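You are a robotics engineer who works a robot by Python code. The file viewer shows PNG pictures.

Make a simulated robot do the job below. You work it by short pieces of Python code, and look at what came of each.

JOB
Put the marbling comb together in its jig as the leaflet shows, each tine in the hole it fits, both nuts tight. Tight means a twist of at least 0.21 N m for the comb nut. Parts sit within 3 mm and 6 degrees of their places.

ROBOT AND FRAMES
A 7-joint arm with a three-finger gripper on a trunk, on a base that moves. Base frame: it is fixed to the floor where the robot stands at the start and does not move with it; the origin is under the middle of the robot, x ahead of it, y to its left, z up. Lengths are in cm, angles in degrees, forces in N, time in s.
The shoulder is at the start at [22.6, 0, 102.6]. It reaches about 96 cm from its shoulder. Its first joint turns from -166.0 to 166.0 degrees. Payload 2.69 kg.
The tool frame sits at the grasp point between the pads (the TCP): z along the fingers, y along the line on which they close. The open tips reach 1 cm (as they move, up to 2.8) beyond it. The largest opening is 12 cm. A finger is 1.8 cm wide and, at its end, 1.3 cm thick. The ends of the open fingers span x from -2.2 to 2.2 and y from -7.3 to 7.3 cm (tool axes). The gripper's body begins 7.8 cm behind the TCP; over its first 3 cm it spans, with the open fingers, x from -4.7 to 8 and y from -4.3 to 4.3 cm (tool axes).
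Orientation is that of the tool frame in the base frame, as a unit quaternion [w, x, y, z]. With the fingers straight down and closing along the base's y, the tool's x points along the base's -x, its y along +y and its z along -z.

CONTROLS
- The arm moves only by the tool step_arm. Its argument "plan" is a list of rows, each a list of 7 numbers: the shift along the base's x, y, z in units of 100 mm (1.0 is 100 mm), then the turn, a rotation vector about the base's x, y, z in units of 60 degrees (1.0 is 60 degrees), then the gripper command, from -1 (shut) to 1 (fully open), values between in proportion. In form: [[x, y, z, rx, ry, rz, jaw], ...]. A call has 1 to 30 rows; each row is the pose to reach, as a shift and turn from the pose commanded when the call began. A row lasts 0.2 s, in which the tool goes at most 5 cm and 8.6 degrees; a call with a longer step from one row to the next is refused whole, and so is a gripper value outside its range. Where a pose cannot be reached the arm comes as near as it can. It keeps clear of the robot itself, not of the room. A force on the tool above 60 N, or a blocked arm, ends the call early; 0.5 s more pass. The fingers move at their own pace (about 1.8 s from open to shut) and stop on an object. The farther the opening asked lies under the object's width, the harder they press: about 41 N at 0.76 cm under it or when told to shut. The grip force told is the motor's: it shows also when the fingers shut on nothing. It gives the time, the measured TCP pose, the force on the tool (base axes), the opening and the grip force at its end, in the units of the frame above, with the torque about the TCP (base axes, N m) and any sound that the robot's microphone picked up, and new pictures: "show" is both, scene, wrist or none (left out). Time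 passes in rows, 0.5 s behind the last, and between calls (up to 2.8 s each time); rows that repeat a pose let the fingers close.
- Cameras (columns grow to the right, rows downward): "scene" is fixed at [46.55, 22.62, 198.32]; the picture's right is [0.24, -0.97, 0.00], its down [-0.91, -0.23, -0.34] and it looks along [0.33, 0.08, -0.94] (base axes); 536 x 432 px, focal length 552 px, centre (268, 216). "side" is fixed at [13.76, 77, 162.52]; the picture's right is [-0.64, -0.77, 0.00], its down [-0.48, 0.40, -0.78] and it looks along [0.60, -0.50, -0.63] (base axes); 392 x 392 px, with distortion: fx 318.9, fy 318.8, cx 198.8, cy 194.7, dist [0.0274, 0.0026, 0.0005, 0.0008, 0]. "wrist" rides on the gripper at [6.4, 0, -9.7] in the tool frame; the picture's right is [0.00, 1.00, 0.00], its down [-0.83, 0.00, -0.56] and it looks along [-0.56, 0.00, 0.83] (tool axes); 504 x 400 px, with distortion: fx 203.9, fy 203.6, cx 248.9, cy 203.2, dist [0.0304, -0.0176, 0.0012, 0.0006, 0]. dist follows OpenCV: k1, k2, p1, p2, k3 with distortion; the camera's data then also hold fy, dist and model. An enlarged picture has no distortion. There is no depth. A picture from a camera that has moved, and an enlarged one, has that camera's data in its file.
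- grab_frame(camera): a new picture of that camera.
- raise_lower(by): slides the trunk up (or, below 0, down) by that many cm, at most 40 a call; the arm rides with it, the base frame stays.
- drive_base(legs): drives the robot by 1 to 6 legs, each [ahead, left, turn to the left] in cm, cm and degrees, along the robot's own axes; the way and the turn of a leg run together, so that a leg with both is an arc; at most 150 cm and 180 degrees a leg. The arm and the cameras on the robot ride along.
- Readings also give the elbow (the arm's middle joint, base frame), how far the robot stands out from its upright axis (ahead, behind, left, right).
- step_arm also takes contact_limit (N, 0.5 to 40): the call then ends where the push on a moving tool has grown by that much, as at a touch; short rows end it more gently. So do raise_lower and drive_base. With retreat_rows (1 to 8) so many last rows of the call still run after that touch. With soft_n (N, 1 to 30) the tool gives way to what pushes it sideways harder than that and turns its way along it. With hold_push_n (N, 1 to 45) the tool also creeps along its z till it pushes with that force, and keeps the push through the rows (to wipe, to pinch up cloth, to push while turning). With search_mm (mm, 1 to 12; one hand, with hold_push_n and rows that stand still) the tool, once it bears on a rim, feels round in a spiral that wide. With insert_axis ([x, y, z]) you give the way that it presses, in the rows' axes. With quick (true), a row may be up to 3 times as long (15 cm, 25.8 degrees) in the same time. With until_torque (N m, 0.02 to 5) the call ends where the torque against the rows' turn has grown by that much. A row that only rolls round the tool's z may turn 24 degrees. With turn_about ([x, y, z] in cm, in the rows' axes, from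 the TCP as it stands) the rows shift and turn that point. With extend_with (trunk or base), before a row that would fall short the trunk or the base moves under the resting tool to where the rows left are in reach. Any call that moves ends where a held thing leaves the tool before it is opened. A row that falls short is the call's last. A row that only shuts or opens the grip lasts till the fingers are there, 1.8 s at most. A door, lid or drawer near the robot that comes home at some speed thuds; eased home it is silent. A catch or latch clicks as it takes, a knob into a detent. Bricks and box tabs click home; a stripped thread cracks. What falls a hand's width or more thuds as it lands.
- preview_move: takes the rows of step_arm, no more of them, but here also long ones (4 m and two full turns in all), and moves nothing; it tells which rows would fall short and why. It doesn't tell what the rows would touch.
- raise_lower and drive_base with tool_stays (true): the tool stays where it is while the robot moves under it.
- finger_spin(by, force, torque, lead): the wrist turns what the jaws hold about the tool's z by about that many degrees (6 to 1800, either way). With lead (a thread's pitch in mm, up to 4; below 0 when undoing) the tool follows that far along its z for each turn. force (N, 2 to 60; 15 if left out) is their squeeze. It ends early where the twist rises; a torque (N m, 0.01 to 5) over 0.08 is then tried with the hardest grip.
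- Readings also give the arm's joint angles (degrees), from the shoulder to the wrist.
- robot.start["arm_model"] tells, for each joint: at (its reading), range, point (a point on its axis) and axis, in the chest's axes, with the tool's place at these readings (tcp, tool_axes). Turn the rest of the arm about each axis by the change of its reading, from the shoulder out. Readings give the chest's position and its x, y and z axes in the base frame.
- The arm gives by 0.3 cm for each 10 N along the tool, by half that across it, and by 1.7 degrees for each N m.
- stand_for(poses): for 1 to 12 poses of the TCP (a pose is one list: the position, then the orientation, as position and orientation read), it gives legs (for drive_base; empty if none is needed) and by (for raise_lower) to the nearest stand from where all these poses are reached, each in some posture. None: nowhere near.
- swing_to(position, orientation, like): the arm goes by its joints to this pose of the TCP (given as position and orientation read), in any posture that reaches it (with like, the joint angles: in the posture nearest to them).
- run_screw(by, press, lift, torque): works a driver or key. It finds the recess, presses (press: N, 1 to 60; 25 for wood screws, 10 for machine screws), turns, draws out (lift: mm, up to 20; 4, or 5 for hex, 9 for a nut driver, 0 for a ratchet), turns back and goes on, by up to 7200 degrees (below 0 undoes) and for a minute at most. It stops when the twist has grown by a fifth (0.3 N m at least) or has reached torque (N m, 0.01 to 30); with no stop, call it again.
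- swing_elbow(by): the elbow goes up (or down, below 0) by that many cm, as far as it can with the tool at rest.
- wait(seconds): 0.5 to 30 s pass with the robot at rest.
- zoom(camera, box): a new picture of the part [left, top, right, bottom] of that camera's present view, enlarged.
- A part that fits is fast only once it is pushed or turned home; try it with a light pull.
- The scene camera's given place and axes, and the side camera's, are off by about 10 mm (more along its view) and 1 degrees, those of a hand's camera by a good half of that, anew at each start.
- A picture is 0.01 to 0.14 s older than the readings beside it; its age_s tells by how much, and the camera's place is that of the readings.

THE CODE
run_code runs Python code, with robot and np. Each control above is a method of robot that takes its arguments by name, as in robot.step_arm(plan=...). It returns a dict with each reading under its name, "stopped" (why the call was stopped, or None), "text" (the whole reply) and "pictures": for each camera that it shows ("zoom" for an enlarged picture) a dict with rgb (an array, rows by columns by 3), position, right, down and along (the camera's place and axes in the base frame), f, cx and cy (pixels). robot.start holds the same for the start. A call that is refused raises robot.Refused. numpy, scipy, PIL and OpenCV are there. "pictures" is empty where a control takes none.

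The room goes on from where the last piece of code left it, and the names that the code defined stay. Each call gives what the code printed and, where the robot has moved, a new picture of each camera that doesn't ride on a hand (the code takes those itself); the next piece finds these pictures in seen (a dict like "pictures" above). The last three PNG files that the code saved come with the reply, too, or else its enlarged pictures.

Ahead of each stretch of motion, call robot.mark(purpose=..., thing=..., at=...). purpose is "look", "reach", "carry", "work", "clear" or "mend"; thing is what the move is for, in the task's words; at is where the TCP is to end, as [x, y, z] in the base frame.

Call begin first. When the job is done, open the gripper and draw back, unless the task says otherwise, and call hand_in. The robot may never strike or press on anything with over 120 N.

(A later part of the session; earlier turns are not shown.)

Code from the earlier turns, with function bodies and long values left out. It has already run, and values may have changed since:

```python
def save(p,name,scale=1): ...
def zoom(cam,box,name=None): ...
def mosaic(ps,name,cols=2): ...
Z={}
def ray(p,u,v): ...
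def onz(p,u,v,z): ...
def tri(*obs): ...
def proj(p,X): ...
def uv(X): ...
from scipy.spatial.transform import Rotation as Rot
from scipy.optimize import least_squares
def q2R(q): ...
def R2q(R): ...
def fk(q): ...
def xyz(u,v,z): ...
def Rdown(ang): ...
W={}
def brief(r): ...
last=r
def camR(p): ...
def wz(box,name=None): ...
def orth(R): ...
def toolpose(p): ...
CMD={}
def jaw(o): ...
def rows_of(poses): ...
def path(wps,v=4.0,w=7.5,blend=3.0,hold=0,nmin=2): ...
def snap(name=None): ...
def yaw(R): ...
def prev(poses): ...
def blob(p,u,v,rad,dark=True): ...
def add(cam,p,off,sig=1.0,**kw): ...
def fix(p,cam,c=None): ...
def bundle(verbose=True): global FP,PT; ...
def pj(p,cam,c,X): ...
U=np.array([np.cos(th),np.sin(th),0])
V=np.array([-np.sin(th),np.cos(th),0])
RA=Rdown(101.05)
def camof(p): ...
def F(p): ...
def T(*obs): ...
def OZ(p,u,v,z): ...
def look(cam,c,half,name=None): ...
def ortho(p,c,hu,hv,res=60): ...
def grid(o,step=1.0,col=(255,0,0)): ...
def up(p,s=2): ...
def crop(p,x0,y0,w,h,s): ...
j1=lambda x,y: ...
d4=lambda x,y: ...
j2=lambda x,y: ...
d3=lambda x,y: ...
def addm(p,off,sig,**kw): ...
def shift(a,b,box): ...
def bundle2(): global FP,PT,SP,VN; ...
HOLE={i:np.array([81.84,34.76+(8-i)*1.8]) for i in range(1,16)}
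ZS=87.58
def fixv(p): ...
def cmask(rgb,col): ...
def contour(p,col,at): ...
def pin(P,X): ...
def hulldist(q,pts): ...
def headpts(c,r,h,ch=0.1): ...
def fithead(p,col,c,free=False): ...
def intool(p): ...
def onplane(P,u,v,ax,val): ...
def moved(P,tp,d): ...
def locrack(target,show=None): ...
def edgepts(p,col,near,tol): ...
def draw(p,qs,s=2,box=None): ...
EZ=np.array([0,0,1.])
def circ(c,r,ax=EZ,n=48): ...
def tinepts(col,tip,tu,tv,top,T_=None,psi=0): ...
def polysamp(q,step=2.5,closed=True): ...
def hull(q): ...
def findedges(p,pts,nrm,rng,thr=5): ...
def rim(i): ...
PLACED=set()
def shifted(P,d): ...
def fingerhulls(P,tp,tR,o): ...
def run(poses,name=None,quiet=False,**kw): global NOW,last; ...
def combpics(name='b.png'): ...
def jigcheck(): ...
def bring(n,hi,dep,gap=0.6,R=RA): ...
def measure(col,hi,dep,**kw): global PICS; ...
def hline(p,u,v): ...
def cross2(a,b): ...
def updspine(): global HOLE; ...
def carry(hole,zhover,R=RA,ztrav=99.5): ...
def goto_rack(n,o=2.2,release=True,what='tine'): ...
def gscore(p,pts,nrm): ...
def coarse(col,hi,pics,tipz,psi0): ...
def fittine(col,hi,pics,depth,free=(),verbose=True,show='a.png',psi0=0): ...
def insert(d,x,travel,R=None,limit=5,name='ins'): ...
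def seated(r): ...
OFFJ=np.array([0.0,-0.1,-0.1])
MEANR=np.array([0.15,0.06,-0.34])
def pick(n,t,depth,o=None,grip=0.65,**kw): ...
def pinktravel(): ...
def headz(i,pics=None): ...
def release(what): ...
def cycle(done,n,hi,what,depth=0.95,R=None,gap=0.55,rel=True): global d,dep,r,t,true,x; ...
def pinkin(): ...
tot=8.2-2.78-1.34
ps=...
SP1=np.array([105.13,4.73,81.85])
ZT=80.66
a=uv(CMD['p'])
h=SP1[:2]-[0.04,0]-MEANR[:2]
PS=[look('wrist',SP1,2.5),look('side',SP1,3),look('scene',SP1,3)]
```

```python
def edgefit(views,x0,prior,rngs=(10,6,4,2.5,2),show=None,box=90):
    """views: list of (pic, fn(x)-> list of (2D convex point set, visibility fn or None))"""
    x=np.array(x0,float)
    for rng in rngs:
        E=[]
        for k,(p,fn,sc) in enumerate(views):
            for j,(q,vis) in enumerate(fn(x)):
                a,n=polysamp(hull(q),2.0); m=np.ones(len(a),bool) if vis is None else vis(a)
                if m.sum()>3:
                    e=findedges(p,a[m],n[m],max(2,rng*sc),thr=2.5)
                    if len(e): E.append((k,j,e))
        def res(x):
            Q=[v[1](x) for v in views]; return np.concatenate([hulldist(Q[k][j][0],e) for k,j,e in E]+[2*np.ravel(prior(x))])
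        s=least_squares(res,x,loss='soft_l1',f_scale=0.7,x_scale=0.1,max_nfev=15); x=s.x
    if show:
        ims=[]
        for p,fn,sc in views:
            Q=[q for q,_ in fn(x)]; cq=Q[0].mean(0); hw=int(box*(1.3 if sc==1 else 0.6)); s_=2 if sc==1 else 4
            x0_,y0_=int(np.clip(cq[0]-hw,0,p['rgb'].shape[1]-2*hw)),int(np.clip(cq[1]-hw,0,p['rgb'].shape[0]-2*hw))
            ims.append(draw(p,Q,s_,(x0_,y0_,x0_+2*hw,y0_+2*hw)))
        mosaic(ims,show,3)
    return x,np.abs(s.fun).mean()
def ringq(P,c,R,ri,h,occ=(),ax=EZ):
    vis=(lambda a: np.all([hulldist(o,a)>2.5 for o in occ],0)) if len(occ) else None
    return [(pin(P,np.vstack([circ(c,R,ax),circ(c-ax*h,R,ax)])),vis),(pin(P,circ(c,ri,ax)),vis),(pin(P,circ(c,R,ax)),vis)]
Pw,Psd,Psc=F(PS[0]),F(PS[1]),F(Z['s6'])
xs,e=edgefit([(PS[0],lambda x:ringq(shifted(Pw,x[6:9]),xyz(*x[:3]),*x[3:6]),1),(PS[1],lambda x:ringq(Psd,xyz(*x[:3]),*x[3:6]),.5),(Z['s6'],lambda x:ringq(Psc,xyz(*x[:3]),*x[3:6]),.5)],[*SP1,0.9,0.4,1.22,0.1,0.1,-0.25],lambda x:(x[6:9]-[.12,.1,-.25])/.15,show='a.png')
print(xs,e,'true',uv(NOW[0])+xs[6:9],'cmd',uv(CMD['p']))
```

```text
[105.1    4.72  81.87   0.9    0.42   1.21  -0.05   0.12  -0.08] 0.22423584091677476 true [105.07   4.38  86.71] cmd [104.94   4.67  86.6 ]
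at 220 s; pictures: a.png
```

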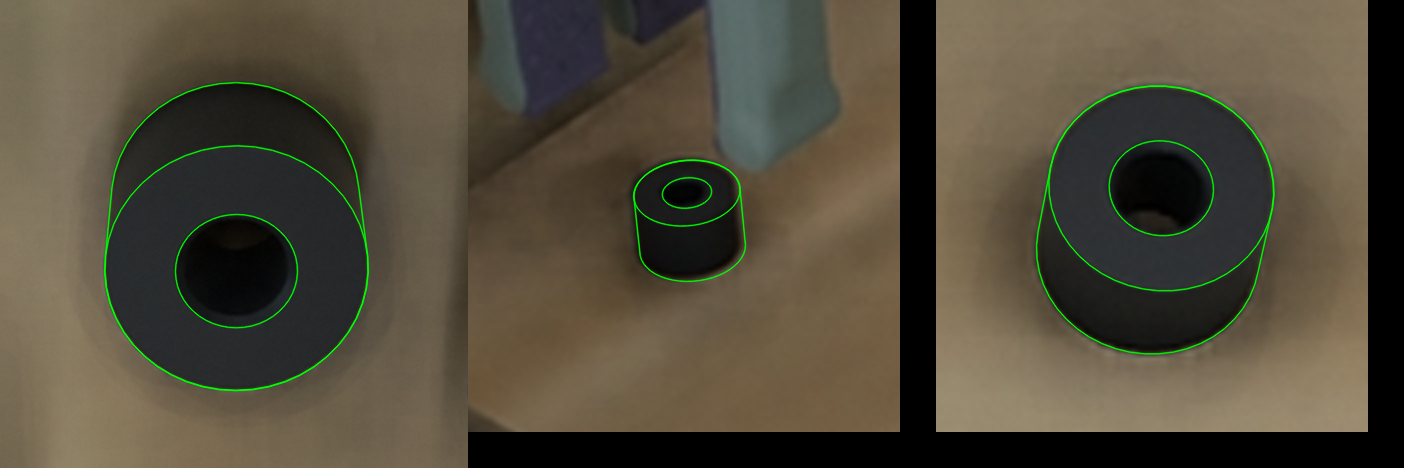

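```python
def studs():
    a=T((Z['c1'],67.7,181),(Z['c3'],61,671-432)); b=T((Z['c2'],989.5-536,205.7),(Z['c4'],825-536,497-432)); return a,b
print(studs(), OZ(Z['c1'],67.7,181,91.2),OZ(Z['c2'],989.5-536,205.7,91.2))
for i in HOLE: HOLE[i]=np.array([81.86+0.03*(i-1)/14,47.35-1.8*(i-1)])
ST={'L':np.array([81.86,49.95,91.2]),'R':np.array([81.89,19.55,91.2])}
off=np.array([0.125,-0.16,0.0]); tg=np.array([xs[0]-0.04,xs[1],83.75])-off
ps=path([(xyz(*tg[:2],tg[2]+1.5),RA,2.9),(xyz(*tg),RA,2.9)],v=1.8,blend=0.8,hold=1)
r=run(ps+[(ps[-1][0],RA,1.15)],'grip'); assert 1.55<r['opening']<1.9
robot.mark(purpose='carry',thing='spacer',at=list(map(float,xyz(*ST['L'][:2],90.7))))
a=uv(CMD['p']); h=ST['L'][:2]-[0.04,0]-OFFJ[:2]
r=run(path([(xyz(a[0],a[1],89),RA,None),(xyz(88.5,17,96),RA,None),(xyz(*h,97.5),RA,None),(xyz(*h,94.9),RA,None)],v=4.2,blend=2.2),'over')
c_=ST['L']+[0,0,0.5]; PS=[look('wrist',c_,2.5),look('side',c_,3),look('scene',c_,3)]; mosaic(PS,'b.png',3)
```

```text
(array([81.85, 49.92, 91.3 ,  0.03]), array([81.91, 19.5 , 91.25,  0.  ])) [81.9  49.97 91.2 ] [81.92 19.5  91.2 ]
[grip] t 221.7 goal [104.94   4.88  83.75] cam [104.92   4.76  83.85] read [105.14   4.68  83.91] rot err [-0.22  0.12  0.02] F [-0.2, 0.0, -0.2] T [0.05, -0.02, -0.01] open 1.8 grip 23.4 stop None
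    ['mean force: [-0.26, -0.1, -0.21]']
[over] t 225.6 goal [81.82 50.05 94.9 ] cam [81.85 49.9  94.95] read [81.99 49.91 95.  ] rot err [-0.1  -0.04  0.03] F [-0.5, 0.4, 0.9] T [0.0, 0.0, 0.02] open 1.8 grip 23.8 stop None
at 226 s; pictures: scene, side, b.png
```

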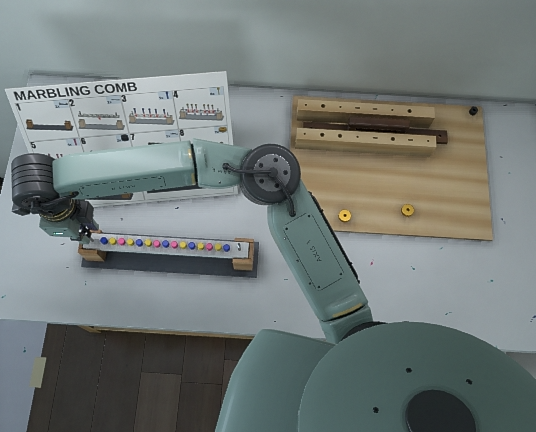

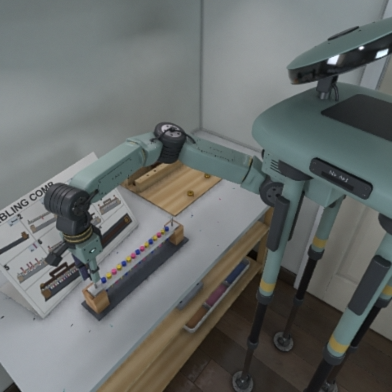

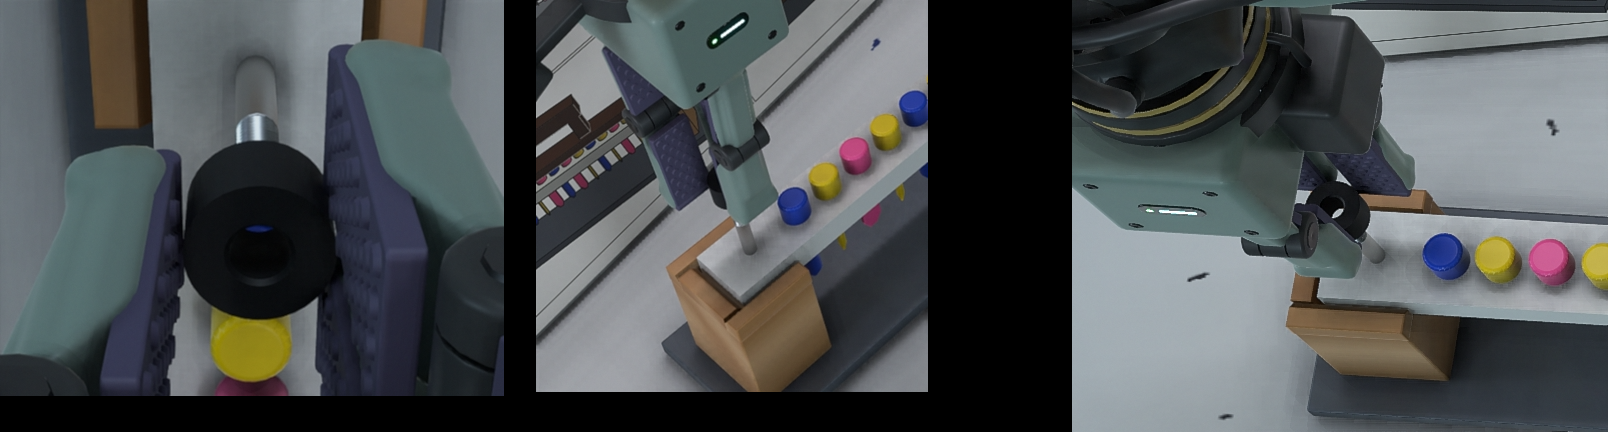

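```python
ST={'L':np.array([81.87,49.94,91.25]),'R':np.array([81.91,19.52,91.25])}
def fitring(PS,sd,R,ri,h,botz,zbase=ZS,show='a.png',sides=None,halfw=1.6,rngs=(9,6,4,2.5,2)):
    """ring held in the hand over stud sd; botz: its underside in the tool frame"""
    tp,tR=toolpose(PS[0]); Pp=[F(p) for p in PS]; c0=uv(tp+tR@np.array([0,0.02,botz-h])); S_=ST[sd]
    def mk(k):
        def fn(x):
            P=shifted(Pp[k],x[3:6]) if k==0 else Pp[k]
            ax=EZ+np.radians(x[6])*U+np.radians(x[7])*V
            occ=fingerhulls(P,tp+xyz(*x[3:6]),tR,last['opening'])
            if k>0: occ=occ+[pin(P,np.array([tp+xyz(*x[3:6])+tR@np.array([a,b,c]) for a in (-1.1,1.1) for b in (-last['opening']/2-0.1,-last['opening']/2-2) for c in (-0.5,-8)]))]
            out=ringq(P,xyz(*x[:3]),R,ri,h,occ,ax)
            st=pin(P,np.vstack([circ(xyz(S_[0],S_[1],zbase),0.3),circ(xyz(S_[0],S_[1],91.1),0.3)])); o2=occ+[out[0][0]]
            if k==0:
                out.append((st,lambda a:np.all([hulldist(o,a)>3 for o in o2],0)))
                rect=pin(P,np.array([xyz(S_[0]+a*halfw,S_[1]+b,zbase) for a in (-1,1) for b in ((1.8,-8) if sd=='L' else (8,-1.8))]))
                out.append((rect,lambda a:np.all([hulldist(o,a)>3 for o in o2],0)))
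            return out
        return fn
    x0=np.r_[c0,0,0,0,0,0]
    x,e=edgefit([(PS[k],mk(k),1 if k==0 else 0.5) for k in range(len(PS))],x0,lambda x:np.r_[x[3:6]/[.2,.2,.12],(x[:3]-x[3:6]-c0)/[.15,.3,.2],x[6:8]/1.5],rngs=rngs,show=show,box=120)
    d=x[:3]-[0,0,h]-S_; true=uv(tp)+x[3:6]
    print('ring bottom - stud top',d,'tilt',x[6:8],'cam err',x[3:6],'true-cmd',true-uv(CMD['p']),'bottom in tool',tR.T@xyz(*(x[:3]-[0,0,h]-true)),'res',round(e,2))
    return d,x,true
d,x,true=fitring(PS,'L',0.9,0.42,1.21,3.12)
```

```text
ring bottom - stud top [-0.   -0.08  0.55] tilt [-0.14 -0.32] cam err [-0.06  0.    0.02] true-cmd [-0.03 -0.15  0.07] bottom in tool [-0.04  0.08  3.17] res 0.23
at 226 s; pictures: a.png
```

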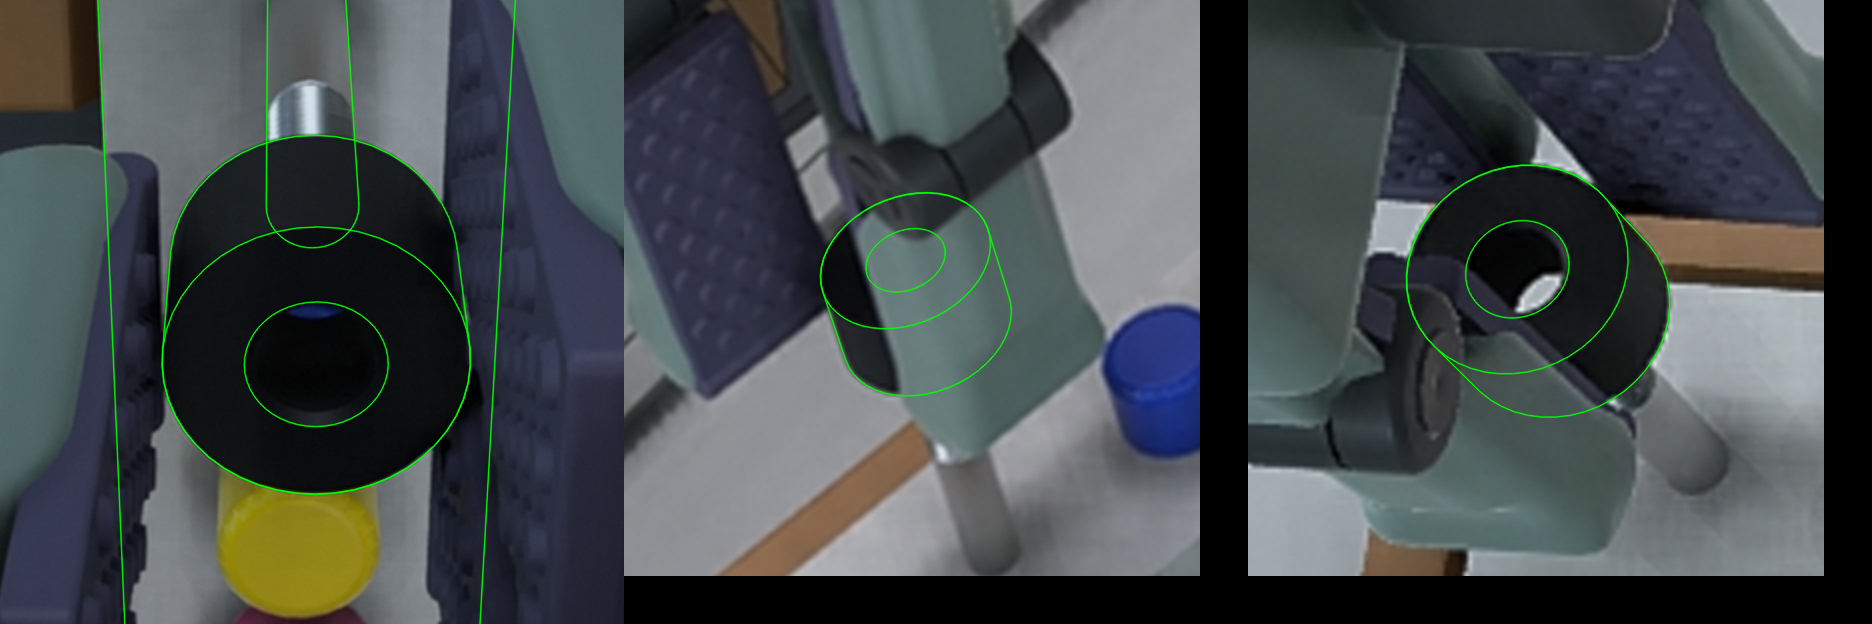

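```python
r=insert(d,np.zeros(6),91.25-ZS)
gap=uv(NOW[0])[2]-3.17-ZS; print('gap',gap); assert gap<0.35
robot.mark(purpose='clear',thing='spacer',at=list(map(float,CMD['p']+[0,0,6])))
r=run([(CMD['p'],RA,2.8)],'rel')
RL=Rot.from_rotvec(-6*V,degrees=True).as_matrix()@RA
SP2=np.array([121.7,-33.47,81.87]); zt=RL[:,2]
G2=xyz(SP2[0]-0.06,SP2[1],ZT+0.85)-zt*2.43
robot.mark(purpose='reach',thing='spacer',at=list(map(float,G2)))
a=uv(CMD['p']); o2=xyz(0.12,0.0,-0.2)
ps=path([(xyz(a[0],a[1],97),RA,2.8),(xyz(90,17,97.5),RA,2.8),(G2-zt*10-o2,RL,2.8),(G2-zt*2.8-o2,RL,2.8)],v=4.4,blend=2.2)
print(len(ps)); prev(ps)
```

```text
[ins] t 227.4 goal [81.83 50.11 90.78] cam [81.83 49.9  93.03] read [81.98 49.82 93.07] rot err [-0.08 -0.01  0.05] F [0.6, -0.1, 1.2] T [0.02, -0.04, -0.02] open 1.8 grip 23.5 stop stopped in row 7: the force on the tool changed by as much a
gap 2.2785426328794216
Traceback (most recent call last):
  File "code64", line 3, in <module>
    gap=uv(NOW[0])[2]-3.17-ZS; print('gap',gap); assert gap<0.35
                                                        ^^^^^^^^
AssertionError
at 227 s; pictures: scene, side
```

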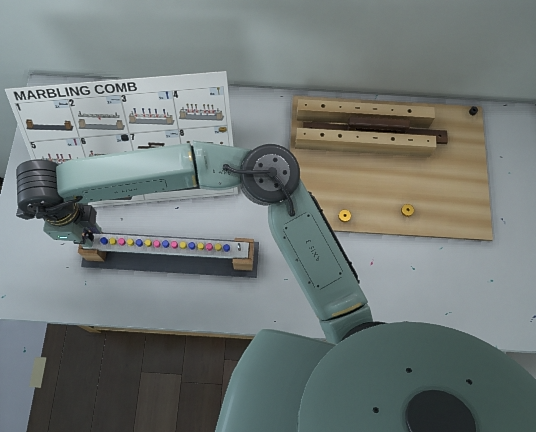

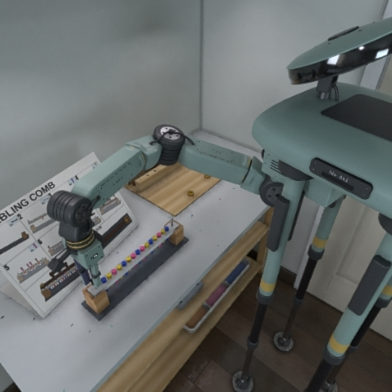

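```python
print(last['text'])
c_=ST['L']+[0,0,-0.8]; PS=[look('wrist',c_,2.5),look('side',c_,3),look('scene',c_,3)]; mosaic(PS,'b.png',3)
d,x,true=fitring(PS,'L',0.9,0.42,1.21,3.17)
mosaic([look('scene',(82,47,87.5),4),look('scene',(82,22,87.5),4),Z['kk9'],Z['kk10']],'c.png')
```

```text
time: 227.4
position: [70.91, 64.61, 93.07]
orientation: [0.0, 0.637, 0.771, 0.0]
contact_force: [0.6, -0.1, 1.2]
ft_torque: [0.02, -0.04, -0.02]
opening: 1.8
grasp_force: 23.5
joint angles: [-37.0, 108.3, -91.3, 78.1, -71.9, 92.6, 14.1]
elbow: [83.0, 30.89, 113.88]
joints allow a turn about the tool's z of: [160.0, -180.0]
trunk travel left (down, up): [-60.4, 1.0]
robot x, y, heading: [35.06, 7.78, -0.3]
stands out: [55.0, 30.6, 66.1, 30.6]
chest position: [47.67, 7.71, 102.7]
chest axes: [[1.0, -0.0066, 0.0], [0.0066, 1.0, 0.0], [0.0, 0.0, 1.0]]
stopped in row 7: the force on the tool changed by as much as was asked; the commanded pose now lies on the row's line, as far along as the tool got
ring bottom - stud top [-0.03 -0.07 -1.43] tilt [-0.11 -0.31] cam err [-0.07  0.01 -0.06] true-cmd [-0.06 -0.21 -0.01] bottom in tool [-0.03  0.08  3.15] res 0.22
at 227 s; pictures: b.png, a.png, c.png
```

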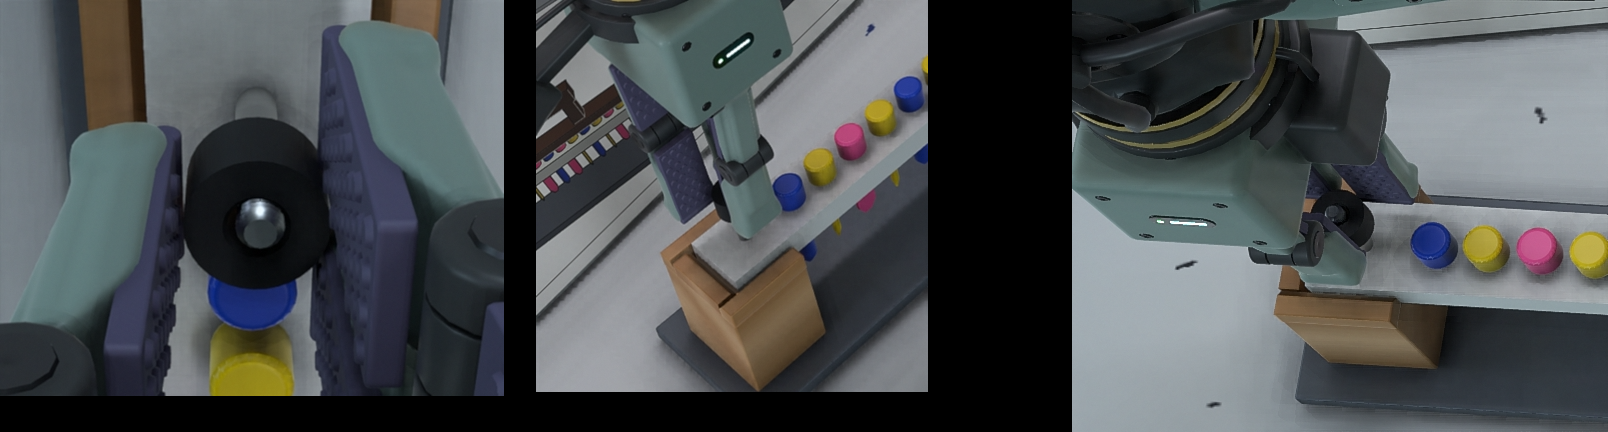

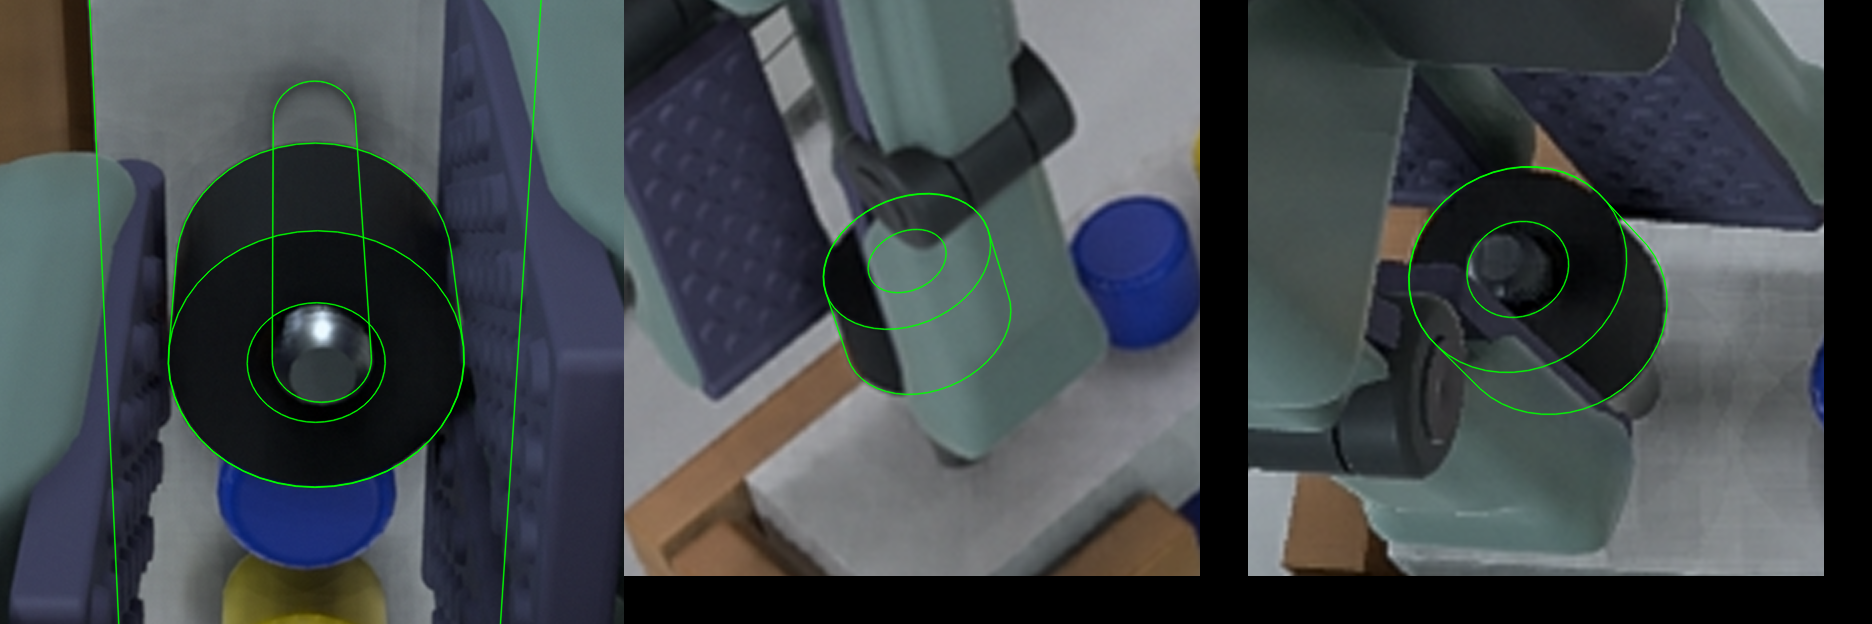

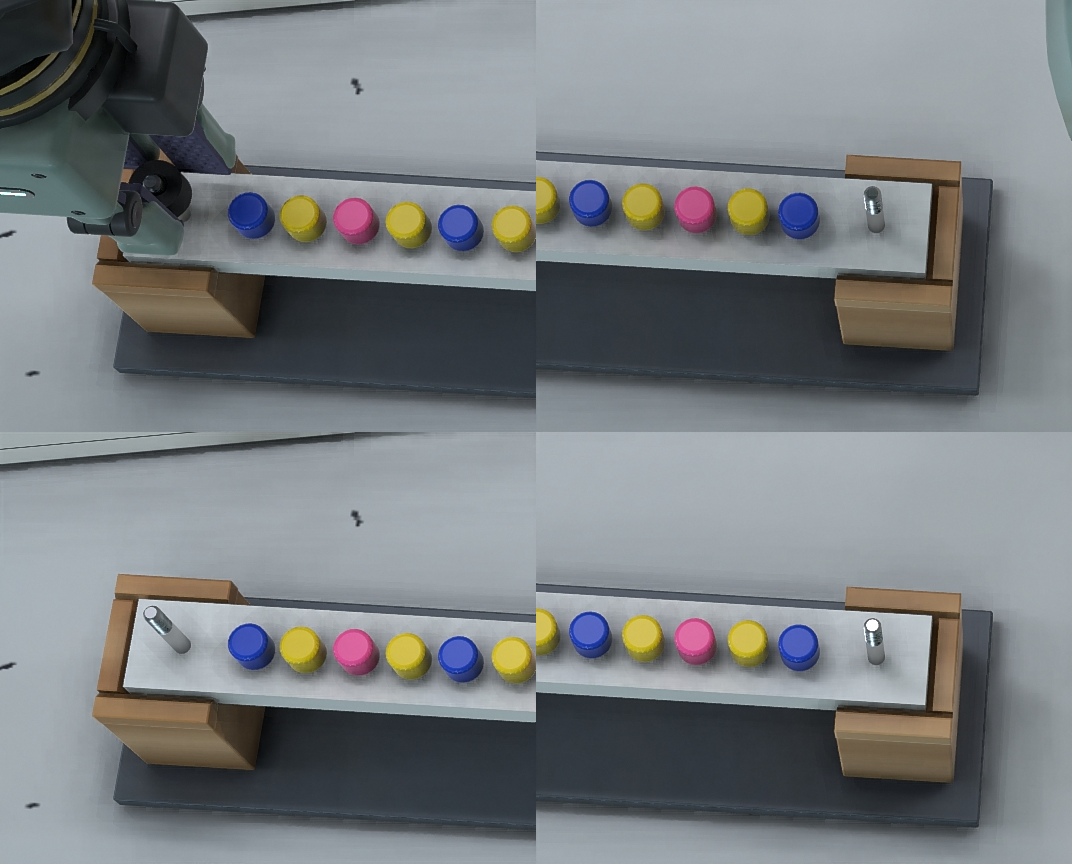

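```python
robot.mark(purpose='carry',thing='spacer',at=list(map(float,xyz(*ST['L'][:2],90.7))))
a=uv(CMD['p']); tot=3.67-1.43
ps=[(xyz(a[0]+0.04,a[1]+0.09,a[2]-z),RA,1.15) for z in (0.15,0.6,1.1,1.6,2.0,tot)]
r=run(ps,'ins',contact_limit=8)
gap=uv(NOW[0])[2]-3.17-ZS; print('gap',gap)
c_=ST['L']+[0,0,-2.8]; PS=[look('wrist',c_,2.5),look('side',c_,3),look('scene',c_,3)]; mosaic(PS,'b.png',3)
RL=Rot.from_rotvec(-6*V,degrees=True).as_matrix()@RA
SP2=np.array([121.7,-33.47,81.87]); zt=RL[:,2]
G2=xyz(SP2[0]-0.06,SP2[1],ZT+0.85)-zt*2.43
a=uv(CMD['p']); o2=xyz(0.12,0.0,-0.2)
ps=path([(xyz(a[0],a[1],97),RA,2.8),(xyz(90,17,97.5),RA,2.8),(G2-zt*10-o2,RL,2.8),(G2-zt*2.8-o2,RL,2.8)],v=4.4,blend=2.2)
print(len(ps)); prev(ps)
```

```text
[ins] t 228.9 goal [81.87 50.21 90.74] cam [81.87 50.02 90.79] read [81.99 49.98 90.85] rot err [-0.13 -0.1   0.13] F [0.1, -0.1, 0.8] T [0.0, -0.06, 0.01] open 1.8 grip 23.5 stop None
gap 0.03650155535760291
26
every row is in reach
at 229 s; pictures: scene, side, b.png
```

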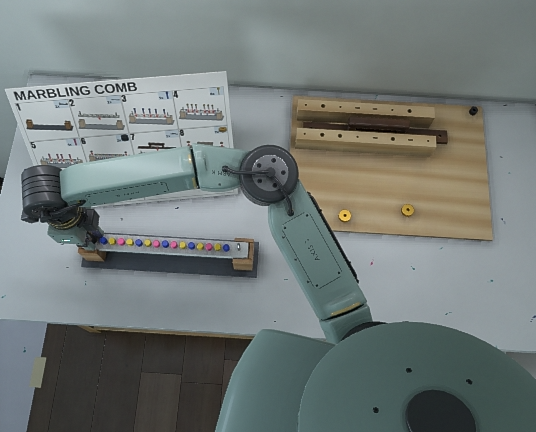

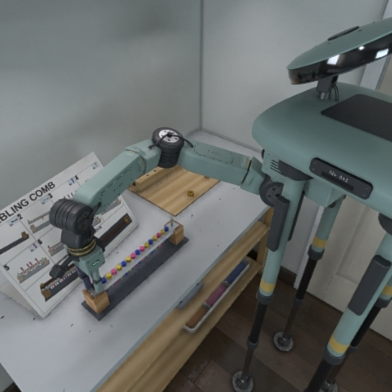

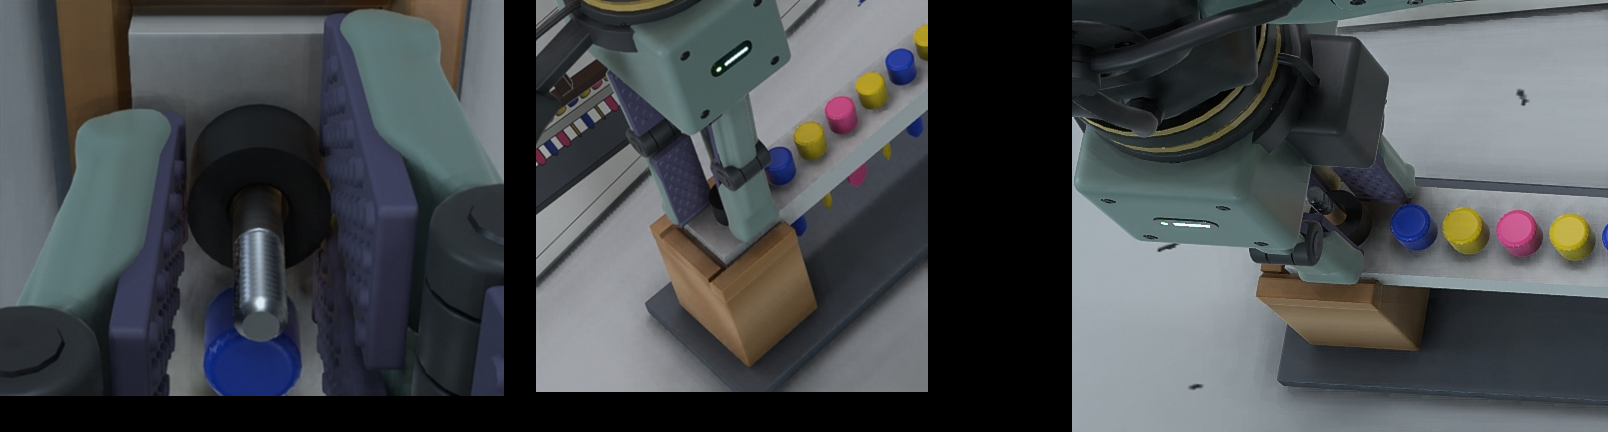

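```python
THR=PS[0]
robot.mark(purpose='clear',thing='spacer',at=list(map(float,CMD['p']+[0,0,6])))
r=run([(CMD['p'],RA,2.8)],'rel')
robot.mark(purpose='reach',thing='spacer',at=list(map(float,G2)))
ps=path([(xyz(a[0],a[1],97),RA,2.8),(xyz(90,17,97.5),RA,2.8),(G2-zt*10-o2,RL,2.8),(G2-zt*2.8-o2,RL,2.8)],v=4.4,blend=2.2)
r=run(ps,'hov'); print(last['joint angles'],uv(last['elbow']))
combpics('c.png')
PS=[look('wrist',SP2,2.5),look('side',SP2,3),look('scene',SP2,3)]
mosaic(PS+[W['hov'],look('side',(121,-33,98),18),crop(THR,210,210,100,132,3)],'b.png',3)
```

```text
[rel] t 229.5 goal [81.87 50.21 90.74] cam [81.88 50.02 90.79] read [81.99 49.98 90.85] rot err [-0.13 -0.09  0.12] F [-0.1, 0.4, 0.7] T [0.03, 0.0, 0.0] open 2.8 grip 0.1 stop None
    ['mean force: [-0.05, 0.01, -0.13]']
[hov] t 235.4 goal [120.97 -33.47  86.91] cam [121.04 -33.66  86.95] read [121.15 -33.8   87.07] rot err [-0.23  0.09 -0.05] F [0.4, 0.6, -0.1] T [0.0, 0.0, 0.02] open 2.8 grip 0.1 stop None
[39.9, 95.0, -85.3, 49.9, -89.1, 91.0, -90.8] [ 83.18 -29.57 106.31]
at 235 s; pictures: scene, side, c.png, b.png
```

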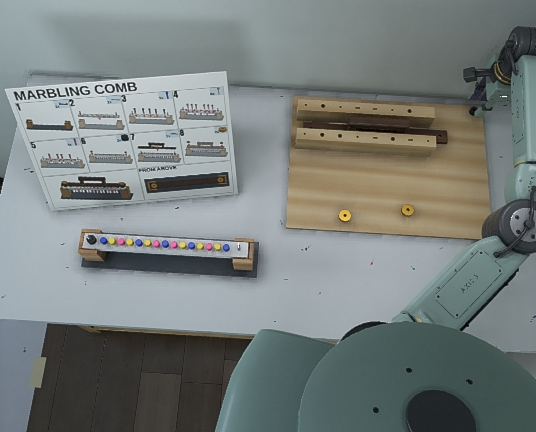

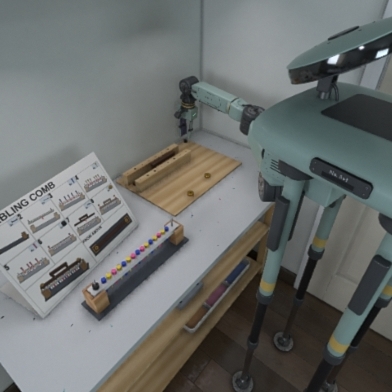

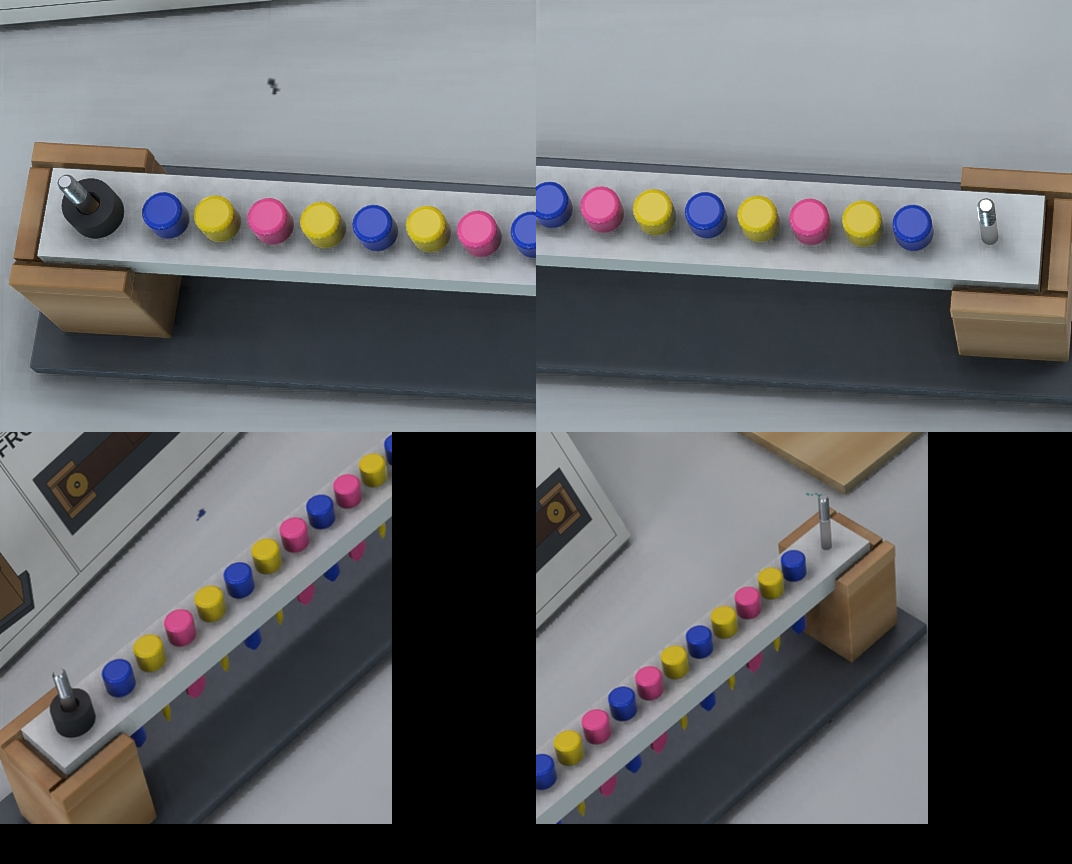

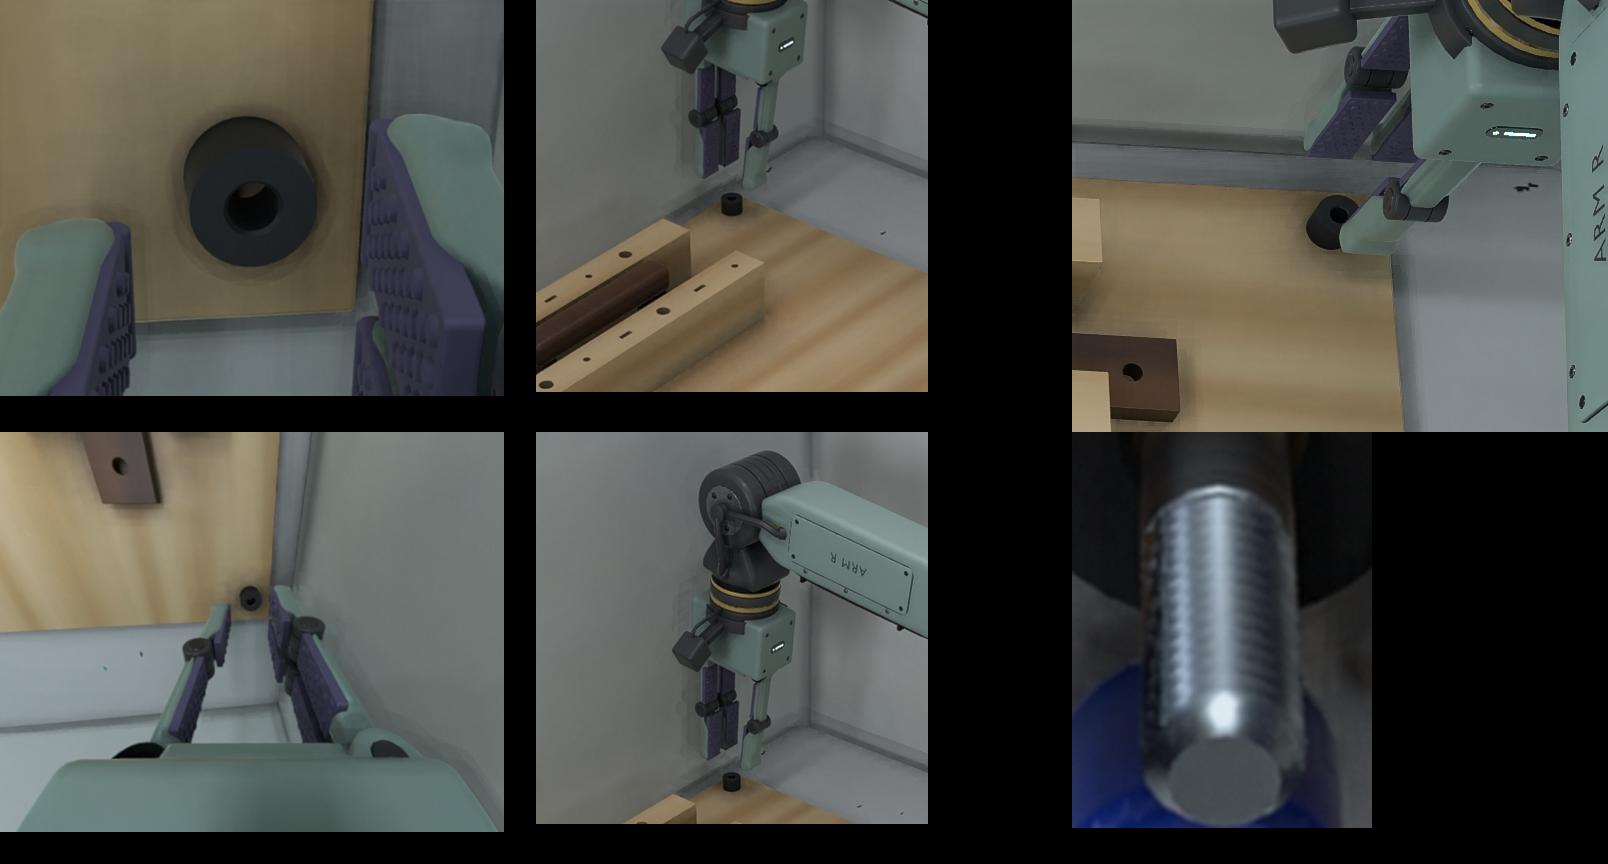

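```python
Pw,Psd,Psc=F(PS[0]),F(PS[1]),F(Z['s5'])
xs,e=edgefit([(PS[0],lambda x:ringq(shifted(Pw,x[3:6]),xyz(*x[:3]),.9,.42,1.21),1),(PS[1],lambda x:ringq(Psd,xyz(*x[:3]),.9,.42,1.21),.5),(Z['s5'],lambda x:ringq(Psc,xyz(*x[:3]),.9,.42,1.21),.5)],[*SP2,0.05,0.1,-0.2],lambda x:(x[3:6]-[.08,.1,-.2])/.15,show='a.png')
off=uv(NOW[0])+xs[3:6]-uv(CMD['p']); print(xs,e,'off',off)
assert e<0.5 and np.abs(off).max()<0.5
off=0.6*off+0.4*np.array([0.12,0,-0.2])
G2=xyz(xs[0]-0.05,xs[1],xs[2]-0.38)-zt*2.43-xyz(*off)
ps=path([(G2-zt*1.5,RL,2.8),(G2,RL,2.8)],v=1.8,blend=0.8,hold=1)
r=run(ps+[(ps[-1][0],RL,1.15)],'grip',contact_limit=10)
mosaic([look('wrist',SP2,2.5),look('side',SP2,3),look('scene',SP2,3)],'b.png',3)
```

```text
[121.69 -33.47  81.85   0.01   0.13  -0.06] 0.20150408827954583 off [ 0.08 -0.06 -0.01]
[grip] t 238.0 goal [121.29 -33.43  83.98] cam [121.23 -33.51  83.99] read [121.44 -33.68  84.06] rot err [-0.12  0.26 -0.11] F [-0.5, 0.7, 0.5] T [0.02, 0.0, 0.01] open 1.85 grip 27.0 stop None
    ['mean force: [0.39, -0.04, -0.3]']
at 238 s; pictures: scene, side, a.png, b.png
```

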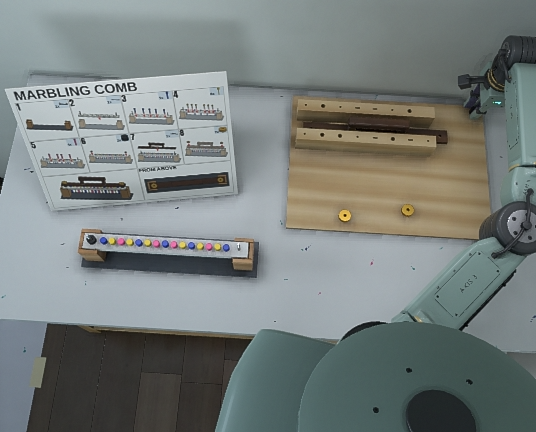

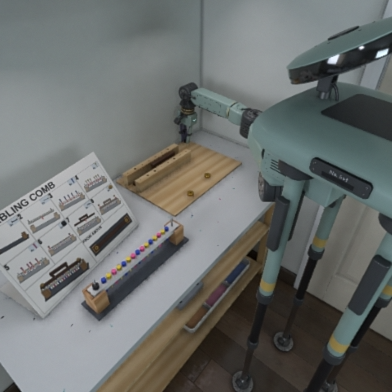

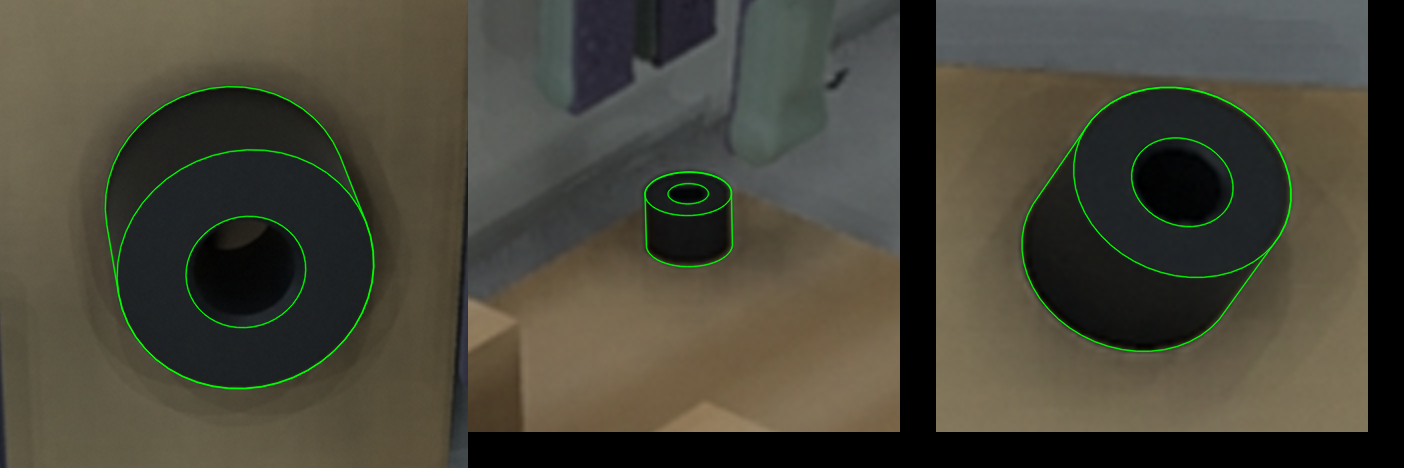

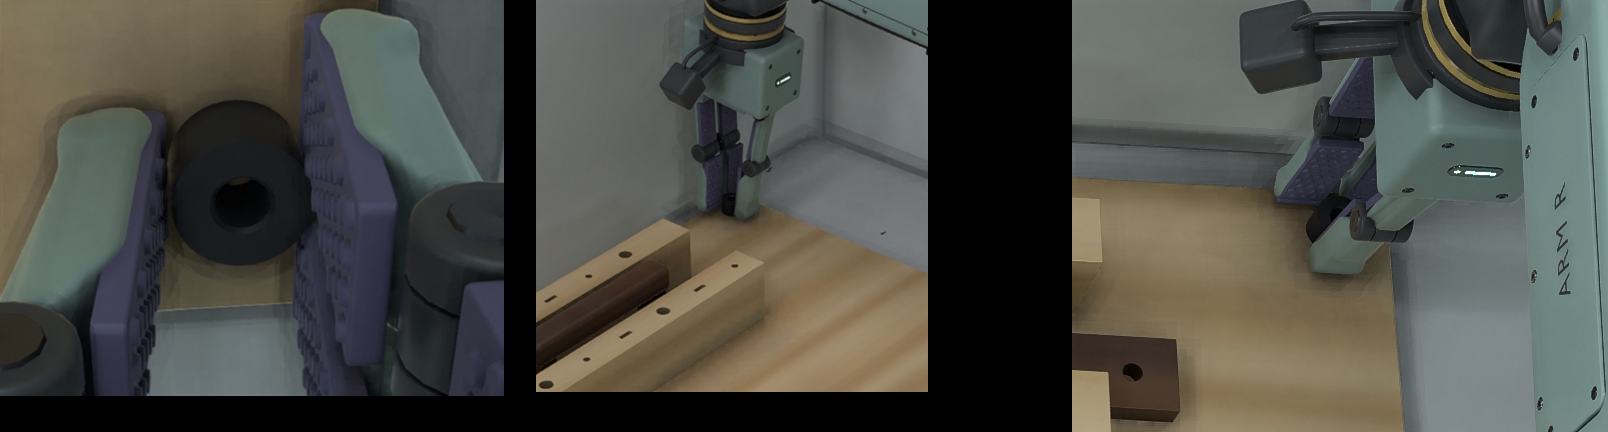

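```python
def ringinhand(R,ri,h,botz,tl0=(0,0),show='a.png'):
    p=wz([208,150,292,217]); tp,tR=toolpose(p); P=F(p); occ=fingerhulls(P,tp,tR,last['opening']-0.1)
    def geo(x):
        ax=tR@np.array([np.radians(x[3]),np.radians(x[4]),-1]); return tp+tR@x[:3],ax/np.linalg.norm(ax)
    x0=np.array([0,0.06,botz-h,*tl0])
    x,e=edgefit([(p,lambda x:ringq(P,geo(x)[0],R,ri,h,occ,geo(x)[1]),1)],x0,lambda x:(x-x0)/[.3,.2,.2,5,5],rngs=(14,10,6,4,2.5,2),show=show,box=130)
    c_,ax=geo(x); print('ring top in tool',x[:3],'tilt in tool (x,y)',x[3:],'world tilt (u,v)',np.degrees([ax@U,ax@V]),'res',round(e,2)); return x,ax
xr,ax=ringinhand(.9,.42,1.21,3.25,(0,3))
```

```text
ring top in tool [-0.04  0.11  2.06] tilt in tool (x,y) [-0.08  4.5 ] world tilt (u,v) [-1.23 -0.01] res 0.2
at 238 s; pictures: none, as the robot has not moved
```

```python
ST={'L':np.array([81.87,50.01,91.25]),'R':np.array([81.91,19.6,91.25])}
mosaic([draw(Z['c1'],[pin(F(Z['c1']),circ(xyz(*ST['L']),0.2))],4,(20,140,130,250)),draw(Z['c2'],[pin(F(Z['c2']),circ(xyz(*ST['R']),0.2))],4,(400,160,510,270))],'c.png')
R2=Rot.from_rotvec(-4.5*V,degrees=True).as_matrix()@RA
bot=np.array([-0.04,0.11-0.095,3.26])
tgt=xyz(*(ST['R']+[0,0,0.55]-OFFJ))-R2@bot
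robot.mark(purpose='carry',thing='spacer',at=list(map(float,tgt-[0,0,4.2])))
ps=path([(CMD['p']-zt*10,RL,None),(xyz(95,2,97),R2,None),(tgt+[0,0,2.8],R2,None),(tgt,R2,None)],v=4.2,blend=2.2)
r=run(ps,'over')
xr,ax=ringinhand(.9,.42,1.21,3.25,(0,4),show=None)
c_=ST['R']+[0,0,0.5]; PS=[look('wrist',c_,2.5),look('side',c_,3),look('scene',c_,3)]; mosaic(PS,'b.png',3)
d,x,true=fitring(PS[:2],'R',0.9,0.42,1.21,3.26)
```

```text
[over] t 242.6 goal [81.64 19.74 95.15] cam [81.6  19.58 95.14] read [81.84 19.54 95.32] rot err [-0.15  0.04 -0.26] F [-0.4, -0.9, -0.4] T [0.01, 0.02, -0.01] open 1.8 grip 26.5 stop None
ring top in tool [-0.05  0.12  2.08] tilt in tool (x,y) [-0.02  4.31] world tilt (u,v) [-0.13  0.12] res 0.21
ring bottom - stud top [ 0.08 -0.18  0.65] tilt [-0.1   0.16] cam err [ 0.12 -0.1   0.04] true-cmd [ 0.07 -0.26  0.04] bottom in tool [-0.05  0.02  3.29] res 0.24
at 243 s; pictures: scene, side, c.png, b.png, a.png
```

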